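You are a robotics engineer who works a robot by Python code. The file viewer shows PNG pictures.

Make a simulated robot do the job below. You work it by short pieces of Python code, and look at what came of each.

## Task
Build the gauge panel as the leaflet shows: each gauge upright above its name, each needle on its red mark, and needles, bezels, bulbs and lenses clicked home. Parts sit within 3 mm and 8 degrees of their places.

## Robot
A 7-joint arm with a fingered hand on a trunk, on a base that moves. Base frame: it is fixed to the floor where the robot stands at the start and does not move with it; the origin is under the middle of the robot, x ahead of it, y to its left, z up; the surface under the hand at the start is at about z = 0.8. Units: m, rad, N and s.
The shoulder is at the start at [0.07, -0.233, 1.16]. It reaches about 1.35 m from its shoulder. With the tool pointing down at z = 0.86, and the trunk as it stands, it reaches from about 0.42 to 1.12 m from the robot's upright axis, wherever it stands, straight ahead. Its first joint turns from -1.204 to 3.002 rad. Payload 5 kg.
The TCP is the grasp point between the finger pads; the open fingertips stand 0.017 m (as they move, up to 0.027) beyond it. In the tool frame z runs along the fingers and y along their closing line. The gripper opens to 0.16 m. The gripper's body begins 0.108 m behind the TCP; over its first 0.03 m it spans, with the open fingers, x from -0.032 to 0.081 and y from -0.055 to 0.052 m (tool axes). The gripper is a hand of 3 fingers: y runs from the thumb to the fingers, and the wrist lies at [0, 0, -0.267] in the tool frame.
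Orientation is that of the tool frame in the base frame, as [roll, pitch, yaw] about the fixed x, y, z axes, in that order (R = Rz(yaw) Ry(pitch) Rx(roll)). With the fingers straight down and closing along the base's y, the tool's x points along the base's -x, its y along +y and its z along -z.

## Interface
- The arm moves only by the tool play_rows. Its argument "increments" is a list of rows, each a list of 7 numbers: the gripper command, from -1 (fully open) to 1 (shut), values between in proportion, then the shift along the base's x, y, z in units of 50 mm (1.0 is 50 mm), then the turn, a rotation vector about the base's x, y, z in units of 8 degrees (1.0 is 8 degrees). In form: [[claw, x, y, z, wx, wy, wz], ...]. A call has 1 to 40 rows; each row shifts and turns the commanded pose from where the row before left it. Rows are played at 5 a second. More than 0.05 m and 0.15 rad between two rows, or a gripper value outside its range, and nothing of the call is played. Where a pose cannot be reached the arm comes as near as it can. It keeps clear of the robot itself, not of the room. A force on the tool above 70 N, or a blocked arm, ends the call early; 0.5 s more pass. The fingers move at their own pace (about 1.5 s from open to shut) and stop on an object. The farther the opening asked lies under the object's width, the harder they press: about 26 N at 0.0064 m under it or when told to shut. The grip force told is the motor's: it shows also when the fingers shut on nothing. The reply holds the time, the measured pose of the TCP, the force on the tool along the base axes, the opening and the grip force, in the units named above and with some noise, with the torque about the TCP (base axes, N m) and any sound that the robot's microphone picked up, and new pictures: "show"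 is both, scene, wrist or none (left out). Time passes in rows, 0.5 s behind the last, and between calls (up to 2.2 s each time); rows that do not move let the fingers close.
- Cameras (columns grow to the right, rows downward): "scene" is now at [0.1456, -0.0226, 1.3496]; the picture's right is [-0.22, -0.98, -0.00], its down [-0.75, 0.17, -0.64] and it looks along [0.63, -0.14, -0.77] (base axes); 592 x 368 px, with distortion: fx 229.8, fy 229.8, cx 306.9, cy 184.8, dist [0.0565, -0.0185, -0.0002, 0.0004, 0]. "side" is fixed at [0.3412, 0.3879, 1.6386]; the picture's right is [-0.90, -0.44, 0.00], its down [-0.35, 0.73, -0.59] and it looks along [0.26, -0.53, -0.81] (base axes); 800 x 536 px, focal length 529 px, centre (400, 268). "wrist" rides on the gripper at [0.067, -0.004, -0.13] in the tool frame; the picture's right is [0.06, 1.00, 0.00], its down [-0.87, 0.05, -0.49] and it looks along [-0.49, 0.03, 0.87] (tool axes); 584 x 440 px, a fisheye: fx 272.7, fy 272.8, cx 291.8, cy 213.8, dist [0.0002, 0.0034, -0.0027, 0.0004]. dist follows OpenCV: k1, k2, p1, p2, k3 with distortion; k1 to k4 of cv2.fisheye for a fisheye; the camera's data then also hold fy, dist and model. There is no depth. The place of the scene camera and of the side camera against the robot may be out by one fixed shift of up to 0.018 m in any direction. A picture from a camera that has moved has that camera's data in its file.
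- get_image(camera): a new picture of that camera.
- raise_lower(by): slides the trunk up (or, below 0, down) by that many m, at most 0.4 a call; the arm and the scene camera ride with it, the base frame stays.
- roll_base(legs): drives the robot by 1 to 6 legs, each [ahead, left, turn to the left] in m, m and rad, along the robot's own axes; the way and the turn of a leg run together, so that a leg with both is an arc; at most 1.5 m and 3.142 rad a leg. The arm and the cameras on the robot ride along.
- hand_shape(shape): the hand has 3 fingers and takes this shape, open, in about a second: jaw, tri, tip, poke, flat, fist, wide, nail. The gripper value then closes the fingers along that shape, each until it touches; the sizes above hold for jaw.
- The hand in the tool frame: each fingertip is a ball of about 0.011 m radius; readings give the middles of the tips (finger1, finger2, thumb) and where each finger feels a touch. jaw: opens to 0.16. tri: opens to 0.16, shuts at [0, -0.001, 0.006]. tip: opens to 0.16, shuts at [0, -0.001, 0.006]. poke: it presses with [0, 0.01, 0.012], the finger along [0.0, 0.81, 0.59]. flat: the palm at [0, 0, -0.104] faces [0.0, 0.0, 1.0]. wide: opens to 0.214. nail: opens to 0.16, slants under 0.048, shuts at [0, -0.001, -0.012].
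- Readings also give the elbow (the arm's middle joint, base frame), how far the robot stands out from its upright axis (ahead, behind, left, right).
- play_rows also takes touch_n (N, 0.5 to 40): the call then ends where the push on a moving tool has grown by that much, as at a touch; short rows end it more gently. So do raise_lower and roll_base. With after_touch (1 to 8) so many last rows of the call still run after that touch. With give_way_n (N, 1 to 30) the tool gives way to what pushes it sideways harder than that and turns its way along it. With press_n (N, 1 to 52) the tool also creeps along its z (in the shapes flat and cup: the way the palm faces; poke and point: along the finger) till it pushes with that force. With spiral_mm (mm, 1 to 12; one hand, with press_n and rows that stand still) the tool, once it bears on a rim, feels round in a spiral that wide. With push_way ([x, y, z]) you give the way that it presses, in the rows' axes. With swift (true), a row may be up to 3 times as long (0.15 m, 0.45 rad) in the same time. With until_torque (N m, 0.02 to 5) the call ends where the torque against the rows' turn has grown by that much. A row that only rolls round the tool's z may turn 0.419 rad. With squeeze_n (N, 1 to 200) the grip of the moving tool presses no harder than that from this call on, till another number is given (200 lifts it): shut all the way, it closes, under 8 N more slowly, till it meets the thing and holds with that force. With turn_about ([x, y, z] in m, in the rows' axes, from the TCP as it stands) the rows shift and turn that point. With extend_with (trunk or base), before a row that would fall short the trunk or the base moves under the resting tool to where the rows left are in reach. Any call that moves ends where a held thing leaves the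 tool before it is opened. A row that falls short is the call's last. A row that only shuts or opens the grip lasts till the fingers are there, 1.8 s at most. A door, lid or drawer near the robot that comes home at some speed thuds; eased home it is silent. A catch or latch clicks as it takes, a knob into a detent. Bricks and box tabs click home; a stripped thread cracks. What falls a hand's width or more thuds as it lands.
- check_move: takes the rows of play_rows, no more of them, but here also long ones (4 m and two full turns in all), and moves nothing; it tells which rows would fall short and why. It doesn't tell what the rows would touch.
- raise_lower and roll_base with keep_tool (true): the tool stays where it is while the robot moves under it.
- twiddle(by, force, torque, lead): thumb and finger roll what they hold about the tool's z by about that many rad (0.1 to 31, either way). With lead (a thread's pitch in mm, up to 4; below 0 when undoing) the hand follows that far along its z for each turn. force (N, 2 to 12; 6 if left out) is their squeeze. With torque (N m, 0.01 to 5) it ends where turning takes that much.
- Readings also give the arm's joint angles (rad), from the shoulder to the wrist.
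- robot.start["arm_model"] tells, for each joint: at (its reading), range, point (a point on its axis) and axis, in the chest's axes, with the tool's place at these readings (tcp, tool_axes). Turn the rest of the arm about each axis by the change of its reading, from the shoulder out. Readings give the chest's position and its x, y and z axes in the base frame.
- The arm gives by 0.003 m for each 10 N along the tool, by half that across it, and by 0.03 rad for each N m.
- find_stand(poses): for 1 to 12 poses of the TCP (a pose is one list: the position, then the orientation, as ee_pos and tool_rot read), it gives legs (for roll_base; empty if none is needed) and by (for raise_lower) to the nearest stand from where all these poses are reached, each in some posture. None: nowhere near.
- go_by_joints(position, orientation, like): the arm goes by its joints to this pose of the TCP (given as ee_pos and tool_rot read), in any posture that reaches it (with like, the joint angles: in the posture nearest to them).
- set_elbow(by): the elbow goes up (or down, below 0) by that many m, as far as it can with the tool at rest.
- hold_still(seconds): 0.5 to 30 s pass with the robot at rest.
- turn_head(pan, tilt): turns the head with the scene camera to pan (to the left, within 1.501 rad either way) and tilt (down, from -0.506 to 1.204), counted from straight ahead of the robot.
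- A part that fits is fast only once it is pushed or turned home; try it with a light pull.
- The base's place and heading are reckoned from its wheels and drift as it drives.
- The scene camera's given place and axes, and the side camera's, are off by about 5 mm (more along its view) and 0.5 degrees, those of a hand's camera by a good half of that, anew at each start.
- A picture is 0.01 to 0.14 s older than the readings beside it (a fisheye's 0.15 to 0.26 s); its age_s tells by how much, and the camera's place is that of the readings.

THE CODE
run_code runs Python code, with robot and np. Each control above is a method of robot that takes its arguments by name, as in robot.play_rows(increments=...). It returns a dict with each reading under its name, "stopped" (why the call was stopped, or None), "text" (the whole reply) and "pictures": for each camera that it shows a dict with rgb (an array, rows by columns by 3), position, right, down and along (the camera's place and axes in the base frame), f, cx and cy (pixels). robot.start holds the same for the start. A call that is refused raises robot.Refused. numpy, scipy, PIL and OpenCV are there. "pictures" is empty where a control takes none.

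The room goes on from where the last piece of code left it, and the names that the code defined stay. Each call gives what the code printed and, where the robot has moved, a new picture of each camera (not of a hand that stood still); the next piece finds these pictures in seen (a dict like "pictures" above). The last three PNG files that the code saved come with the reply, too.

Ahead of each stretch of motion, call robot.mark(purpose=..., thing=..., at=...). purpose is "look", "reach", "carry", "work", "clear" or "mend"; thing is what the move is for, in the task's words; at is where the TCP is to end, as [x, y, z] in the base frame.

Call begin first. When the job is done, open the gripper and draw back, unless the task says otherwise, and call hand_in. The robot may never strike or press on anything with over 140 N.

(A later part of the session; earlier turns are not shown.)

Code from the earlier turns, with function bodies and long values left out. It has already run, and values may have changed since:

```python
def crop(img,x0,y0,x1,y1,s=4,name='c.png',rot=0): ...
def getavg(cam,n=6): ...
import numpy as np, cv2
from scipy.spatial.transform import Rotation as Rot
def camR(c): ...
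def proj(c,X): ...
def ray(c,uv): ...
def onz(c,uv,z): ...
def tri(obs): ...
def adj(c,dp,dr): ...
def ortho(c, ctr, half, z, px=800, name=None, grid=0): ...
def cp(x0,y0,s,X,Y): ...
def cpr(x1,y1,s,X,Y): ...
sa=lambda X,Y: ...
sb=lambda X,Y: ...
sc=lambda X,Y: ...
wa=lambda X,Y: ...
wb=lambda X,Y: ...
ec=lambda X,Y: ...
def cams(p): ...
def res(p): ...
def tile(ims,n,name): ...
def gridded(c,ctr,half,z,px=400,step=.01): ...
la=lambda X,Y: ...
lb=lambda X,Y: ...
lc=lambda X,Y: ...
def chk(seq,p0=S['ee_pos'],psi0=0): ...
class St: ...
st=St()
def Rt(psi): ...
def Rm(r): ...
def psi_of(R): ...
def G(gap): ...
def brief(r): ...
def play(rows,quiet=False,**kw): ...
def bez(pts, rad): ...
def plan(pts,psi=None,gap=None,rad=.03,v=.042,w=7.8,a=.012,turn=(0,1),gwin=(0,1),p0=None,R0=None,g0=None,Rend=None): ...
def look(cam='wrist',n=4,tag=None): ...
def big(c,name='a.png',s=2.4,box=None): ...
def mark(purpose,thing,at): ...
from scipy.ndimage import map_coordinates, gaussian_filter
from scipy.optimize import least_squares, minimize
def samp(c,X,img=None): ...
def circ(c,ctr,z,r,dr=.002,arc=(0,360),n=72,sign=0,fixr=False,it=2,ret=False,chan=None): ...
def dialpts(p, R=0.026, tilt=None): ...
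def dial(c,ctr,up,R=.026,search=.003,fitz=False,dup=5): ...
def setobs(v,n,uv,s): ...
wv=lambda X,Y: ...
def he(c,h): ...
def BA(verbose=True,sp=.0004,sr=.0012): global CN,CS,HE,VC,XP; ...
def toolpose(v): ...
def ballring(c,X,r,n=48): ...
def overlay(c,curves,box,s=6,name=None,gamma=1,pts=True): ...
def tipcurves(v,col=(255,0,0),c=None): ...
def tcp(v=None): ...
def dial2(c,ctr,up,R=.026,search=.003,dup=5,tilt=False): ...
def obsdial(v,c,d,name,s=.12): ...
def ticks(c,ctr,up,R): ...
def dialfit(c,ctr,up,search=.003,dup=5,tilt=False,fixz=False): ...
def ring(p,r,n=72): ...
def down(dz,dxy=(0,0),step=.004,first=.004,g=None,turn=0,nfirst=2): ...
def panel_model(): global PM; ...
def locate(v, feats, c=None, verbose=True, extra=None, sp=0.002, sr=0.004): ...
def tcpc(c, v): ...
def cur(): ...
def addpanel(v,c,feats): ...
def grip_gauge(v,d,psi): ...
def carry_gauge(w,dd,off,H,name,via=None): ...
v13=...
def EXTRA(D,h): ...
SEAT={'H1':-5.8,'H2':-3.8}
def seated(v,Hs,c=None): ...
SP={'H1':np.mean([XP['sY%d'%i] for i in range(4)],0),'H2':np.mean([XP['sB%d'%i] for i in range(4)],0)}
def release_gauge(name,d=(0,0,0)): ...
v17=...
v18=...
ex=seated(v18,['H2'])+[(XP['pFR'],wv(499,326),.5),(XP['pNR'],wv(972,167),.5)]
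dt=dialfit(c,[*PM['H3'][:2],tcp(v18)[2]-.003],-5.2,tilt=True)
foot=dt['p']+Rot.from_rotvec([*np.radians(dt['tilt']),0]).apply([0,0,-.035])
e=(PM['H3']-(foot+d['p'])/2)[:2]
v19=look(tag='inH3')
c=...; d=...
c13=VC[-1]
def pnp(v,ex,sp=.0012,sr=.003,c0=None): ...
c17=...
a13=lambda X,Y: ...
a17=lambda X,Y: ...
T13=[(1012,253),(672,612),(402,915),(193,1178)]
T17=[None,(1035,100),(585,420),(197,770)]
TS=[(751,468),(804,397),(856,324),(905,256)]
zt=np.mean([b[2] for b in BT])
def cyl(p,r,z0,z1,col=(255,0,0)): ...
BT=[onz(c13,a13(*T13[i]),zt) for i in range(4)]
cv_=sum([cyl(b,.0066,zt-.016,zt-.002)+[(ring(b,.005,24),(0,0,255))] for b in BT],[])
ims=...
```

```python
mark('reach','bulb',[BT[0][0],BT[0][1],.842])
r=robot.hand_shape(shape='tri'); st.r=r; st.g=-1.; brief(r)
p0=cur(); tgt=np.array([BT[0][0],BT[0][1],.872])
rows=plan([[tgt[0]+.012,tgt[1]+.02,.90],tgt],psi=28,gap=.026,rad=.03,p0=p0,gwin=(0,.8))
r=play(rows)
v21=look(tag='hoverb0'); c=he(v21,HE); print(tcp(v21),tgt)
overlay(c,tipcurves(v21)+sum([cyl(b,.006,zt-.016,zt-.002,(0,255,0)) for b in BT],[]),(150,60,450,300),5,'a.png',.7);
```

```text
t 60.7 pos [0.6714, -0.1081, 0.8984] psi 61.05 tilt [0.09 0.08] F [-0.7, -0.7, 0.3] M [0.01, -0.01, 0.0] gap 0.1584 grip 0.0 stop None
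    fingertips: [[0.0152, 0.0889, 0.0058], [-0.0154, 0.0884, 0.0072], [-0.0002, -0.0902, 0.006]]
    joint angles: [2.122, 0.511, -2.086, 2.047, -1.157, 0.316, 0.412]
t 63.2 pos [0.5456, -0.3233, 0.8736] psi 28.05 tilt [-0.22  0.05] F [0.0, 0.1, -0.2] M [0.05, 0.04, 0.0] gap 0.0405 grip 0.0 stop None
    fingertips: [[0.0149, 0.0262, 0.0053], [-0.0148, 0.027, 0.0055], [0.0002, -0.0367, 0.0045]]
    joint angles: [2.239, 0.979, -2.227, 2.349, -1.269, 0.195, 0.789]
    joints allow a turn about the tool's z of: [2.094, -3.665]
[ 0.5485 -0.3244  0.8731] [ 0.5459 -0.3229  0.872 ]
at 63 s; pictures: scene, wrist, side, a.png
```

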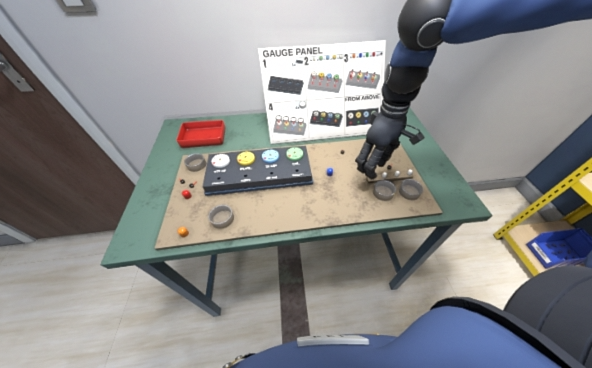

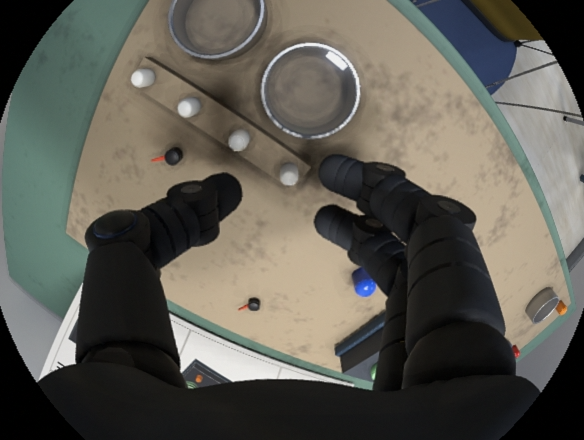

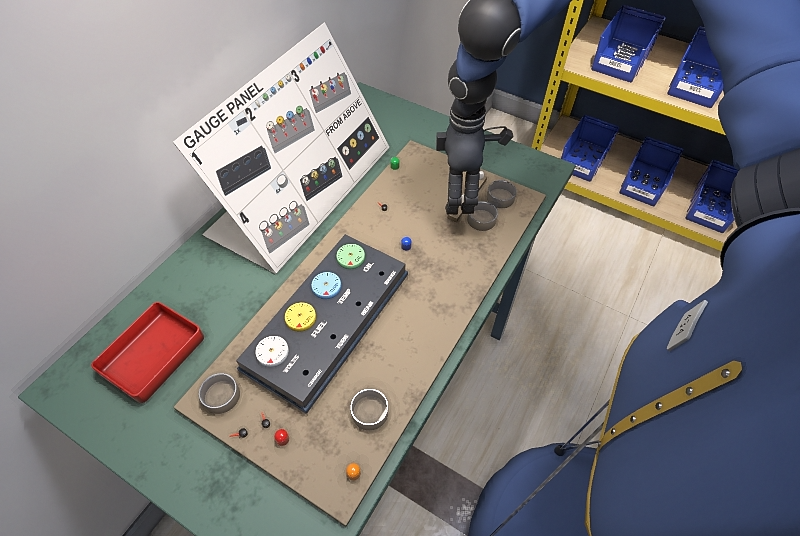

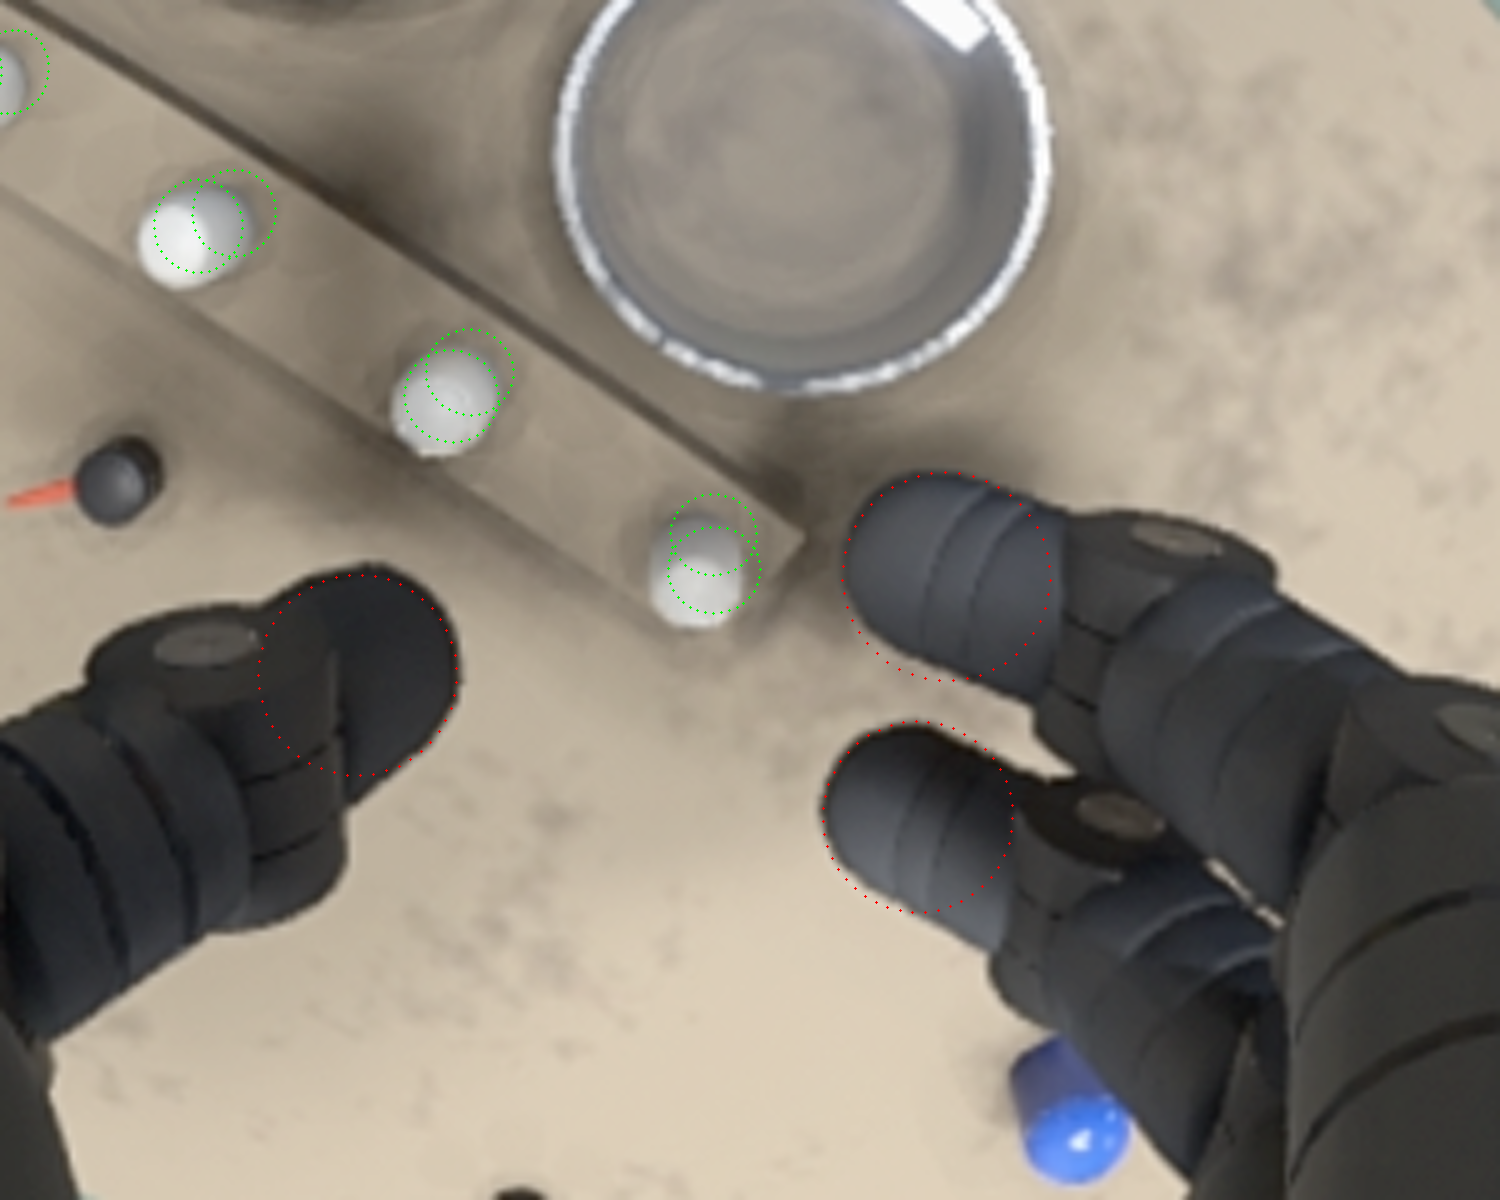

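```python
lib9='''
from scipy.spatial import ConvexHull
def solid(prof,p,tilt=(0,0),n=64):
    t=np.linspace(0,2*np.pi,n,endpoint=False)
    X=np.concatenate([np.stack([r*np.cos(t),r*np.sin(t),np.full(n,z)],1) for r,z in prof])
    return Rot.from_rotvec([tilt[0],tilt[1],0]).apply(X)+p
def outline(c,X,m=80):
    uv=proj(c,X); h=uv[ConvexHull(uv).vertices]; h=np.vstack([h,h[:1]]); s=np.r_[0,np.cumsum(np.linalg.norm(np.diff(h,axis=0),axis=1))]
    u=np.linspace(0,s[-1],m,endpoint=False); P=np.stack([np.interp(u,s,h[:,k]) for k in range(2)],1)
    T=np.roll(P,-1,0)-np.roll(P,1,0); N=np.stack([T[:,1],-T[:,0]],1); N/=np.linalg.norm(N,axis=1)[:,None]
    return P,N
def sdist(c,X,E):
    eq=ConvexHull(proj(c,X)).equations; return (E@eq[:,:2].T+eq[:,2]).max(1)
def edges(c,P,N,w,chan):
    ts=np.linspace(-w,w,41); Q=P[:,None]+N[:,None]*ts[None,:,None]; img=c['rgb'].astype(np.float32)
    V=np.stack([map_coordinates(img[...,k],[Q[...,1],Q[...,0]],order=1,mode='nearest') for k in range(3)],-1)
    V=gaussian_filter(V,(0,.45/(ts[1]-ts[0]),0),mode='nearest'); g=np.gradient(V,axis=1)/(ts[1]-ts[0])
    g=np.linalg.norm(g,axis=2) if chan is None else np.maximum(g@np.array(chan,float),0)
    j=g.argmax(1); gm=g.max(1); wt=np.maximum(g-.6*gm[:,None],0)*(np.abs(ts[None]-ts[j][:,None])<1.3); t=(wt*ts).sum(1)/np.maximum(wt.sum(1),1e-9)
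    return P+N*t[:,None],(j>0)&(j<40)&(gm>.2*np.median(gm))&(gm>1.5),gm
def silfit(c,prof,p,chan=None,ws=(5,3,2),free='xy',tilt=(0,0),mask=None,m=80):
    q=np.array([*p,*tilt,1.]); idx=[{'x':0,'y':1,'z':2,'a':3,'b':4,'s':5}[k] for k in free]
    mk=lambda q:solid([(r*q[5],z) for r,z in prof],q[:3],q[3:5])
    for w in ws:
        P,N=outline(c,mk(q),m); E,ok,gm=edges(c,P,N,w,chan)
        if mask is not None: ok&=mask(P,N)
        E=E[ok]
        def f(x):
            qq=q.copy();qq[idx]=x; return sdist(c,mk(qq),E)
        s=least_squares(f,q[idx],loss='cauchy',f_scale=.35,x_scale=np.array([.001,.001,.001,.05,.05,.05])[idx],diff_step=None); q[idx]=s.x
    return dict(p=q[:3].copy(),tilt=q[3:5].copy(),s=q[5],med=round(float(np.median(np.abs(s.fun))),2),n=len(E),E=E,X=mk(q))
def showfit(c,fits,half=30,s=12,name=None,gamma=.8,extra=[]):
    ims=[]
    for f in fits:
        P,N=outline(c,f['X'],60); ctr=np.round(P.mean(0)).astype(int); x0,y0=max(ctr[0]-half,0),max(ctr[1]-half,0)
        im=overlay(c,extra,(x0,y0,x0+2*half,y0+2*half),s,None,gamma)
        for L,col in ((P,(255,0,0)),(f['E'],(0,255,0))):
            for u in (L-[x0,y0]+.5)*s-.5: cv2.circle(im,(int(round(u[0])),int(round(u[1]))),2 if col[0] else 1,col,-1)
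        ims.append(im)
    if name: tile(ims,min(len(ims),2 if len(ims)<5 else 3),name)
    return ims
def pf(f): print('p',f['p'],'tilt',np.degrees(f['tilt']).round(1),'s %.3f'%f['s'],'med',f['med'],'n',f['n'])
'''
open('lib9.py','w').write(lib9); exec(lib9)
BULB=[(.0048,0),(.006,-.003),(.006,-.016)]
F=[silfit(c,BULB,b+[.002,-.001,0],chan=[1,0,-1.3],free='xys') for b in BT]
for f,b in zip(F,BT): pf(f); print(f['p']-b)
showfit(c,F,20,16,'a.png');
F13=[silfit(c13,BULB,b,chan=[1,0,-1.3],free='xys') for b in BT]
for f in F13: pf(f)
showfit(c13,F13,20,16,'b.png');
```

```text
p [ 0.5495 -0.3234  0.8372] tilt [0. 0.] s 0.981 med 0.2 n 80
[ 0.0036 -0.0006  0.    ]
p [ 0.5457 -0.3639  0.8372] tilt [0. 0.] s 0.984 med 0.23 n 80
[ 0.0029 -0.0006  0.    ]
p [ 0.5421 -0.4042  0.8372] tilt [0. 0.] s 0.959 med 0.11 n 80
[ 0.0033 -0.0015  0.    ]
p [ 0.5382 -0.4446  0.8372] tilt [0. 0.] s 0.956 med 0.24 n 80
[ 0.0033 -0.0021  0.    ]
p [ 0.5455 -0.3228  0.8372] tilt [0. 0.] s 0.930 med 0.15 n 80
p [ 0.5421 -0.363   0.8372] tilt [0. 0.] s 0.955 med 0.23 n 80
p [ 0.5383 -0.4032  0.8372] tilt [0. 0.] s 0.930 med 0.28 n 80
p [ 0.5348 -0.4433  0.8372] tilt [0. 0.] s 0.962 med 0.34 n 80
at 63 s; pictures: a.png, b.png
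```

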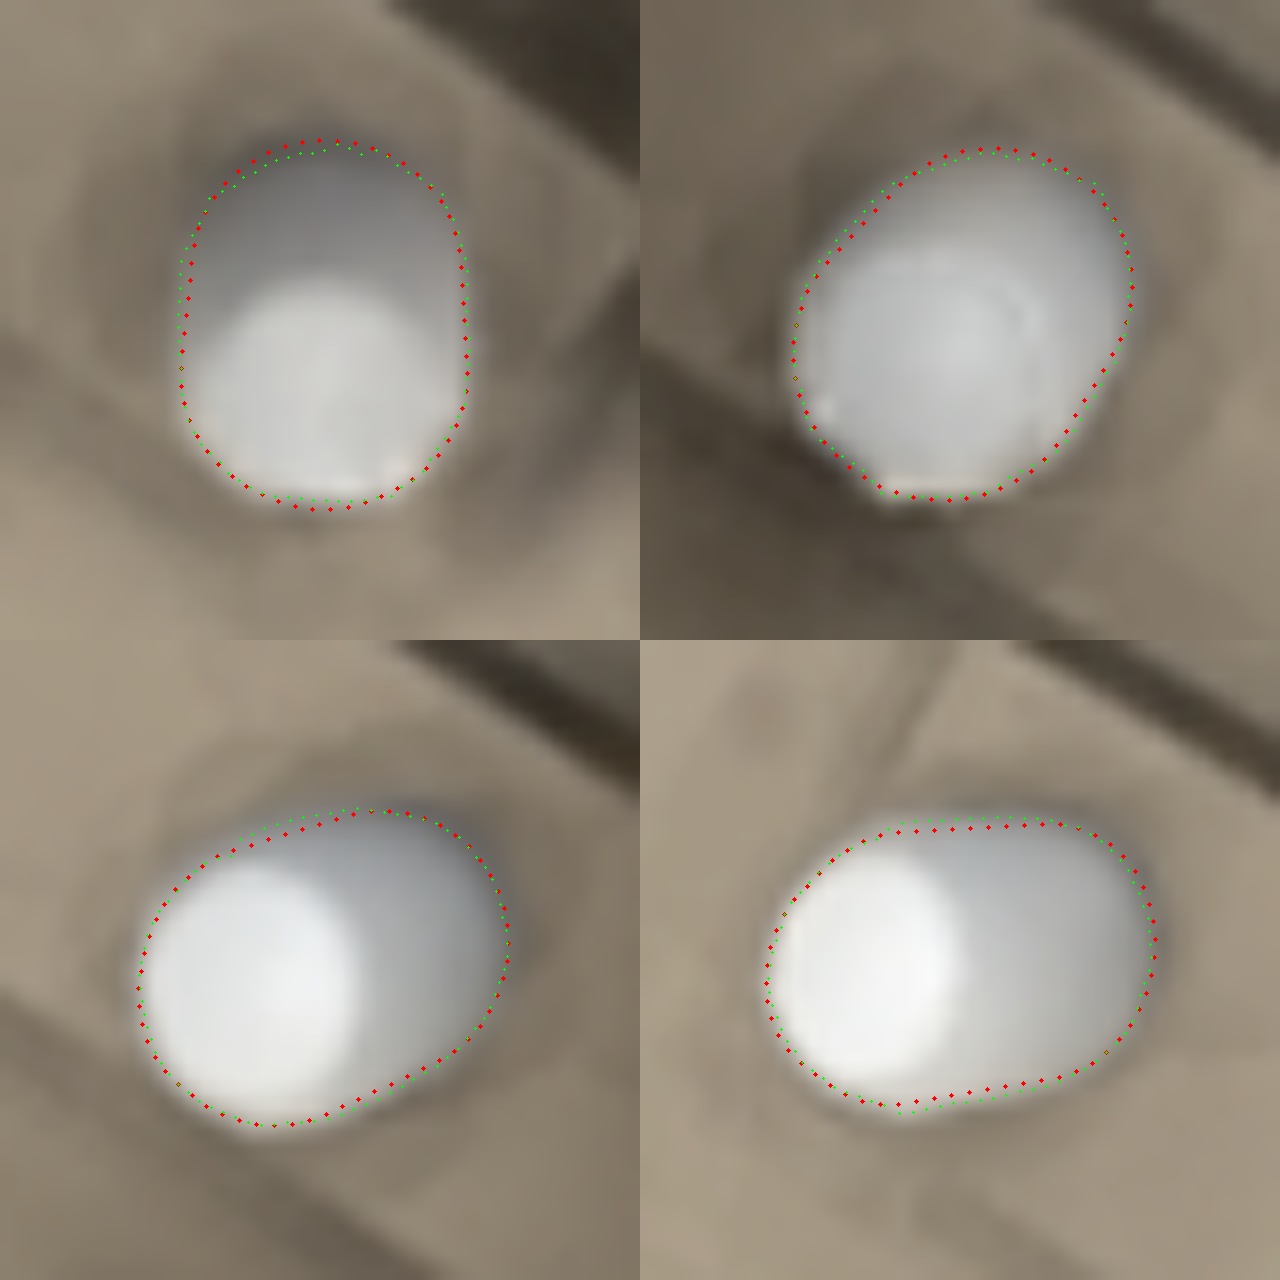

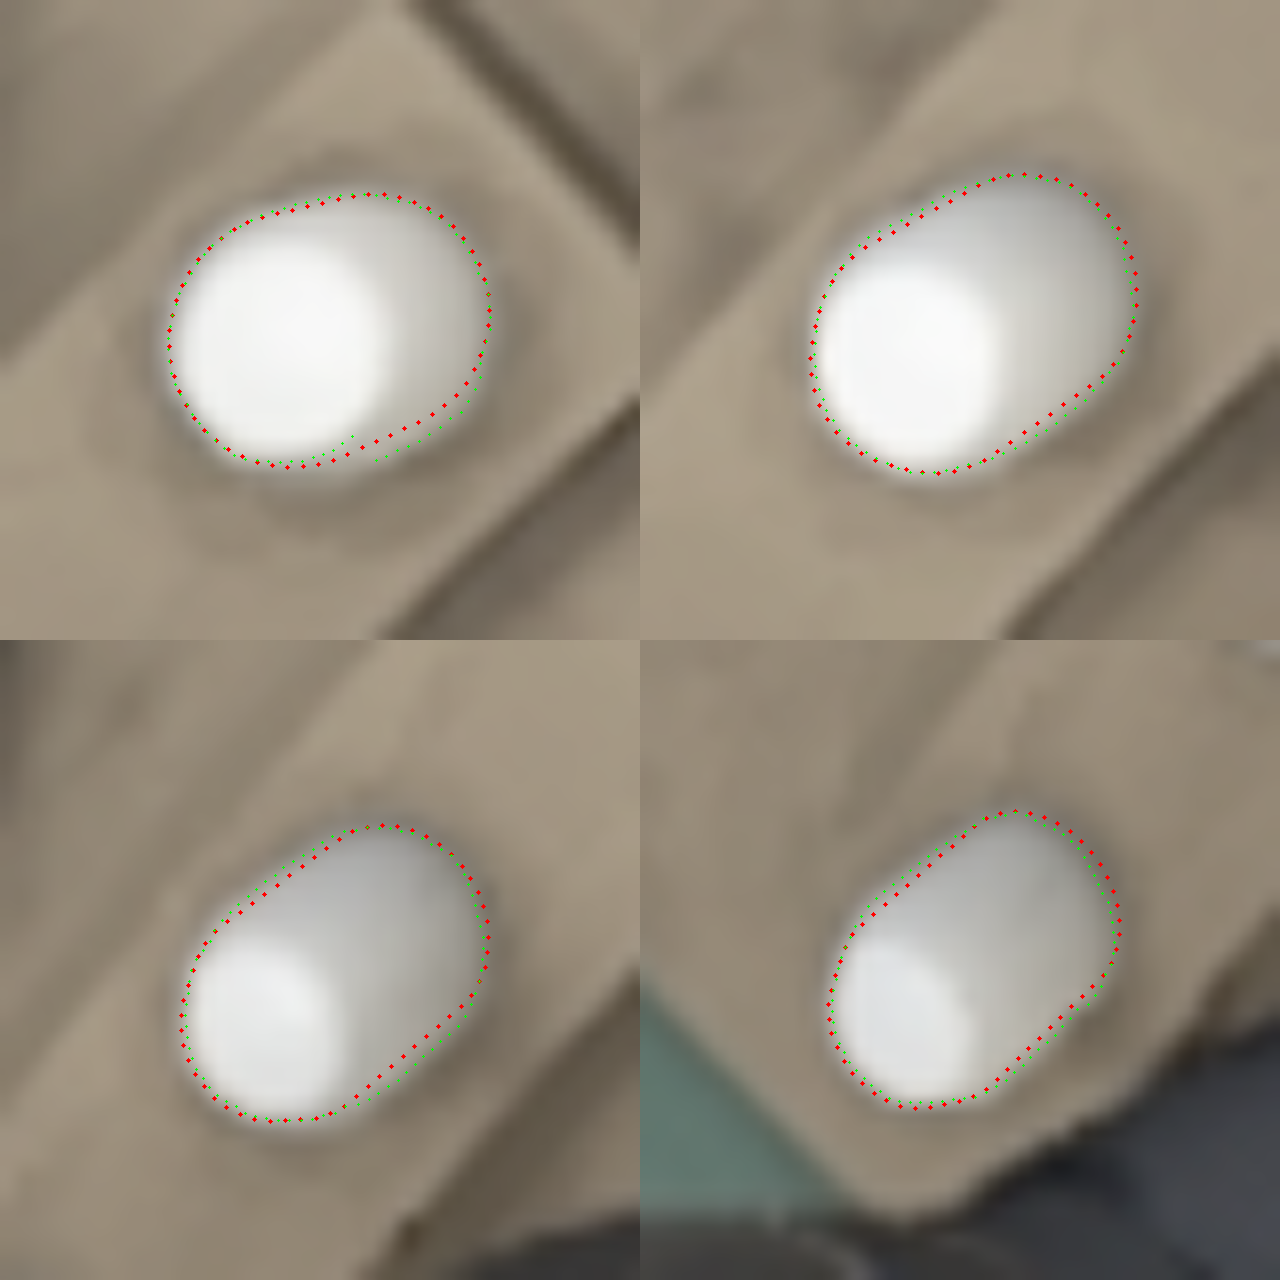

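```python
e=(F[0]['p']-tcp(v21))[:2]-np.array([.0008,.0004]); print(e)
r=play([[.8,e[0]*.5/.05,e[1]*.5/.05,-.004/.05,0,0,0],[.9,e[0]*.5/.05,e[1]*.5/.05,-.004/.05,0,0,0],[.9,0,0,-.001/.05,0,0,0]])
v22=look(tag='hoverb0b'); c=he(v22,HE); print(tcp(v22))
overlay(c,tipcurves(v22),(150,60,450,300),5,'a.png',.7);
```

```text
[0.0002 0.0006]
t 64.5 pos [0.545, -0.3232, 0.8635] psi 28.05 tilt [-0.22  0.05] F [-0.2, -0.5, 0.4] M [0.01, 0.03, -0.02] gap 0.0116 grip 4.6 stop None
    fingertips: [[0.015, 0.0147, 0.0059], [-0.0149, 0.0136, 0.0055], [-0.0006, -0.017, 0.0039]]
    joint angles: [2.222, 0.977, -2.231, 2.349, -1.262, 0.176, 0.791]
    joints allow a turn about the tool's z of: [2.094, -3.665]
[ 0.5461 -0.3218  0.8637]
at 64 s; pictures: scene, wrist, side, a.png
```

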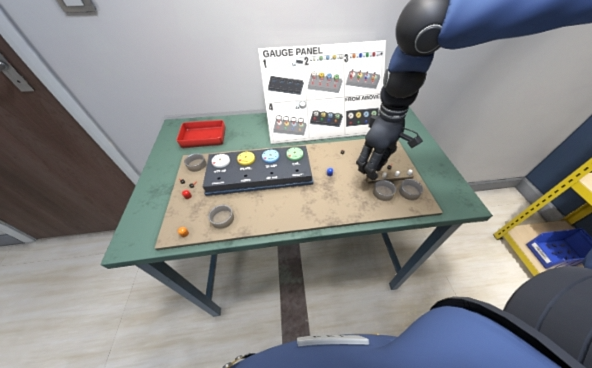

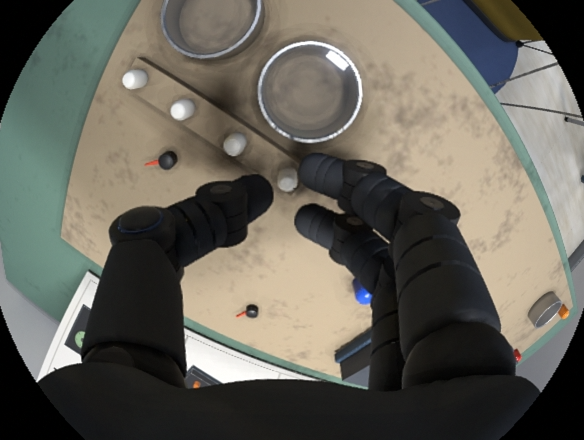

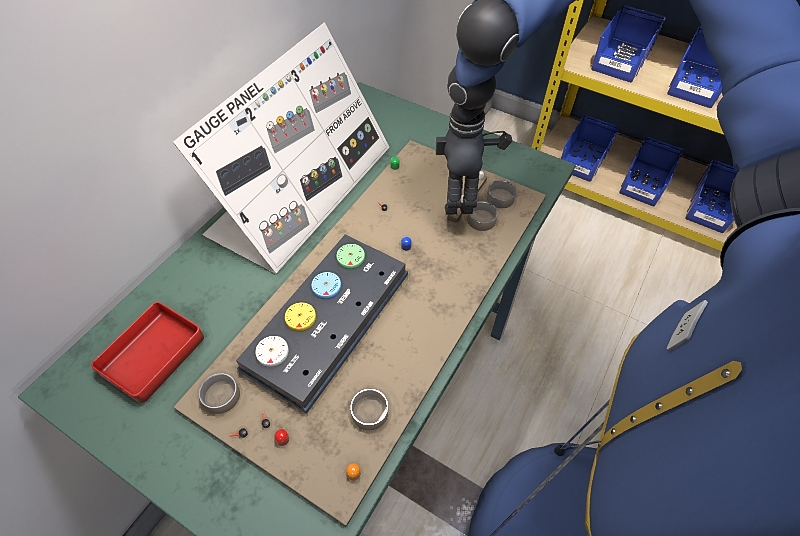

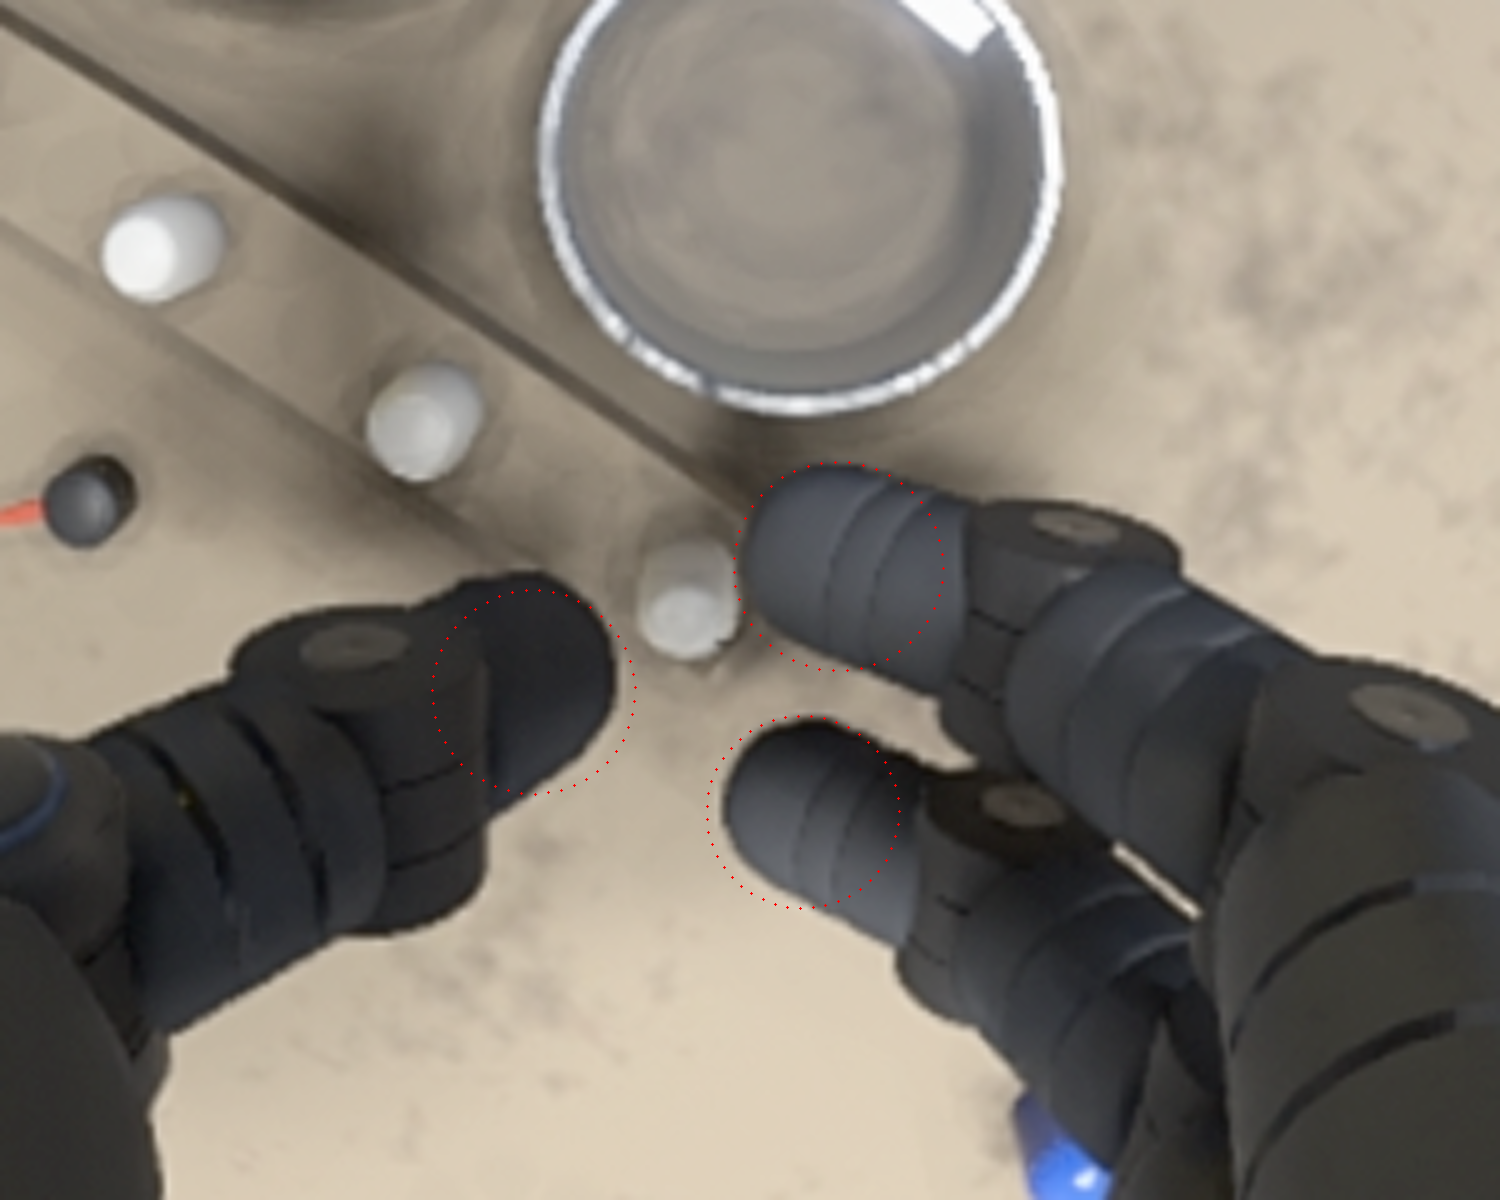

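```python
r=robot.hand_shape(shape='tip'); st.r=r; st.g=-1.; brief(r)
r=play([[G(.03),0,0,0,0,0,0]])
v23=look(tag='hoverb0c'); c=he(v23,HE); print(tcp(v23))
overlay(c,tipcurves(v23),(100,40,500,380),3.6,'a.png',.7);
s=look('scene'); crop(s['rgb'],330,100,440,200,10,'b.png');
```

```text
t 65.4 pos [0.5451, -0.3232, 0.8636] psi 28.05 tilt [-0.22  0.05] F [1.2, 0.4, -0.7] M [0.02, -0.01, 0.0] gap 0.15 grip 0.0 stop None
    fingertips: [[0.0152, 0.0855, 0.0081], [-0.0155, 0.0857, 0.0085], [0.0001, -0.088, 0.0058]]
    joint angles: [2.222, 0.977, -2.231, 2.349, -1.262, 0.176, 0.791]
t 68.5 pos [0.5451, -0.3232, 0.8635] psi 28.05 tilt [-0.22  0.05] F [-0.5, -0.7, 0.2] M [-0.01, -0.05, -0.01] gap 0.0295 grip 0.0 stop None
    mean force: [-0.09, -0.1, 0.14]
    fingertips: [[0.0146, 0.0252, 0.0062], [-0.0153, 0.0239, 0.0064], [0.0003, -0.0271, 0.0053]]
    joint angles: [2.222, 0.977, -2.231, 2.349, -1.262, 0.176, 0.791]
    joints allow a turn about the tool's z of: [2.094, -3.665]
[ 0.5463 -0.3218  0.8637]
at 68 s; pictures: scene, wrist, side, a.png, b.png
```

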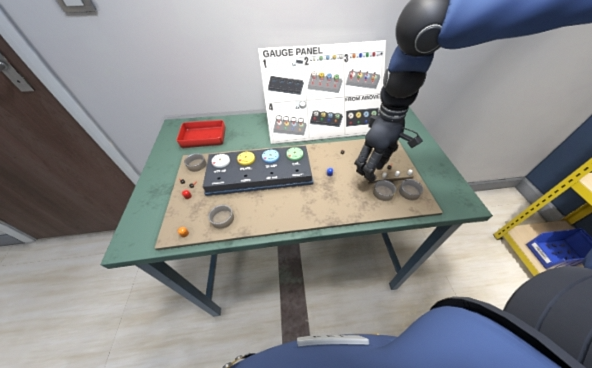

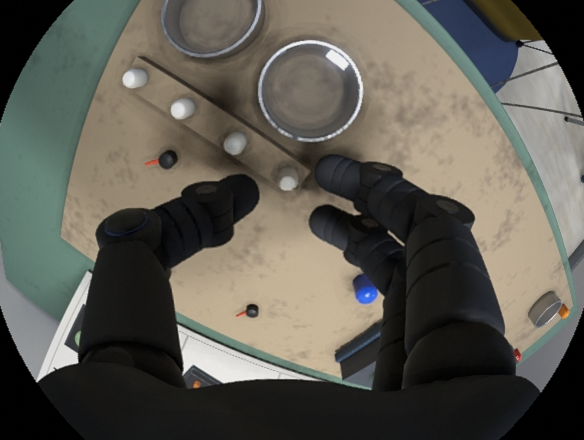

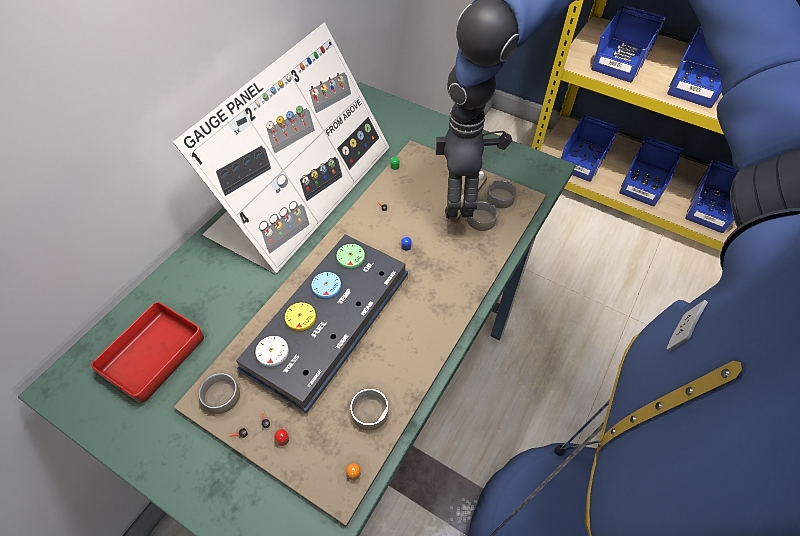

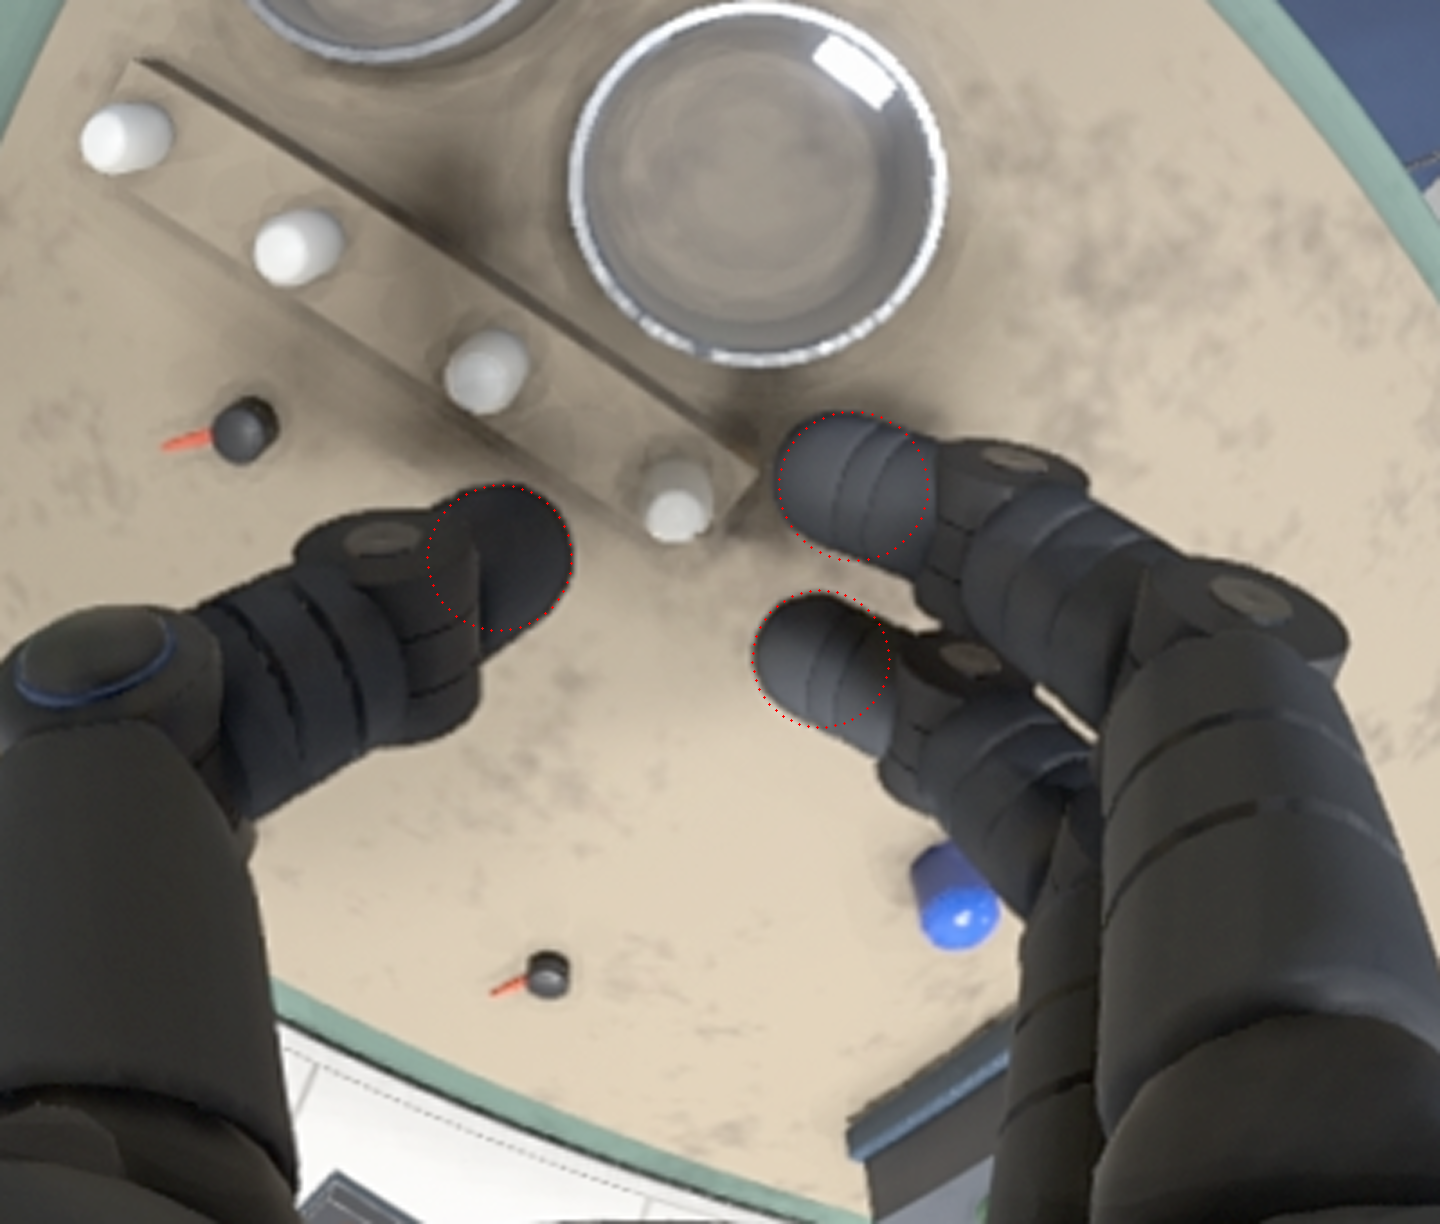

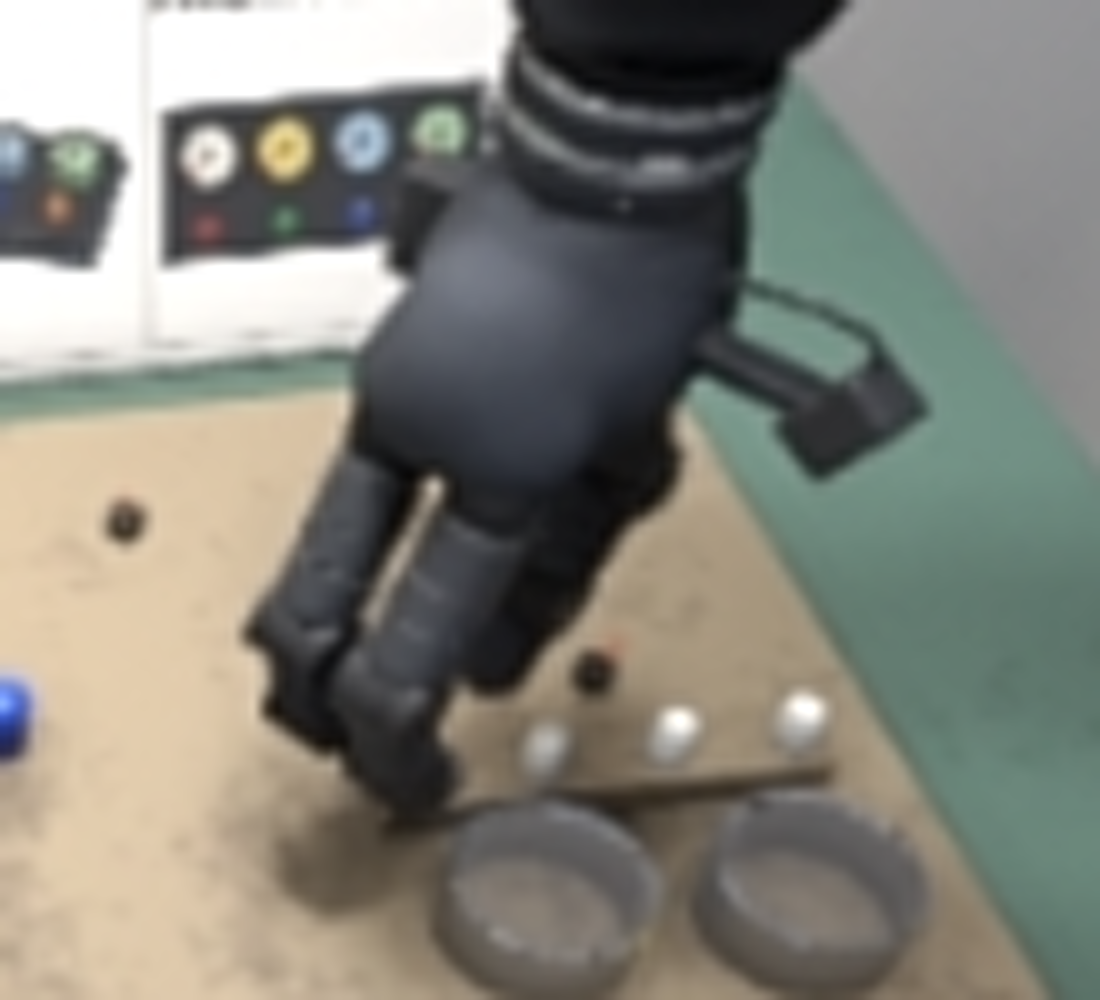

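```python
BULB=[(.0047,0),(.006,-.005),(.006,-.0152)]
F=[silfit(c,BULB,b+[.001,.001,0],chan=[1,0,-1.3],free='xys') for b in BT]
for f,b in zip(F,BT): pf(f)
P_=np.array([f['p'] for f in F]); pitch=np.linalg.norm(P_[0]-P_[3])/3; print('pitch',pitch)
k=.04/pitch; b0=c['position']+(P_[0]-c['position'])*k; print('if 40 mm',b0)
b0=(b0+P_[0])/2
p0=tcp(v23); e=(b0-Rt(28).apply([.001,.0035,0])-p0)[:2]; print(e)
rows=down(.012,e,step=.004,first=.006,g=G(.017))+down(.016,step=.002,g=G(.017))
r=play(rows,touch_n=2)
v24=look(tag='atb0'); c=he(v24,HE); print(tcp(v24))
overlay(c,tipcurves(v24),(200,120,400,280),7,'a.png',.6);
```

```text
p [ 0.547  -0.3214  0.8372] tilt [0. 0.] s 0.980 med 0.33 n 80
p [ 0.5435 -0.3621  0.8372] tilt [0. 0.] s 1.027 med 0.14 n 80
p [ 0.5395 -0.4025  0.8372] tilt [0. 0.] s 1.009 med 0.21 n 80
p [ 0.5357 -0.4426  0.8372] tilt [0. 0.] s 1.003 med 0.27 n 80
pitch 0.040575696656847106
if 40 mm [ 0.5462 -0.3219  0.8394]
[ 0.0029 -0.0025]
t 71.0 pos [0.5484, -0.3245, 0.8428] psi 28.05 tilt [-0.22  0.05] F [0.4, 0.0, 1.0] M [-0.04, -0.03, 0.0] gap 0.0159 grip 0.0 stop stopped in row 10: the force on the tool changed by as much as was asked; the commanded pose now lies on the row's line, as far along as the tool got
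    fingertips: [[0.015, 0.0184, 0.0068], [-0.0155, 0.0188, 0.0062], [-0.0004, -0.0199, 0.0049]]
    touch: [-, -, [0.0074, -0.0223, 0.0195]]
    joint angles: [2.182, 0.977, -2.238, 2.337, -1.248, 0.136, 0.78]
    joints allow a turn about the tool's z of: [2.094, -3.665]
    stopped in row 10: the force on the tool changed by as much as was asked; the commanded pose now lies on the row's line, as far along as the tool got
[ 0.5501 -0.3254  0.8424]
at 71 s; pictures: scene, wrist, side, a.png
```

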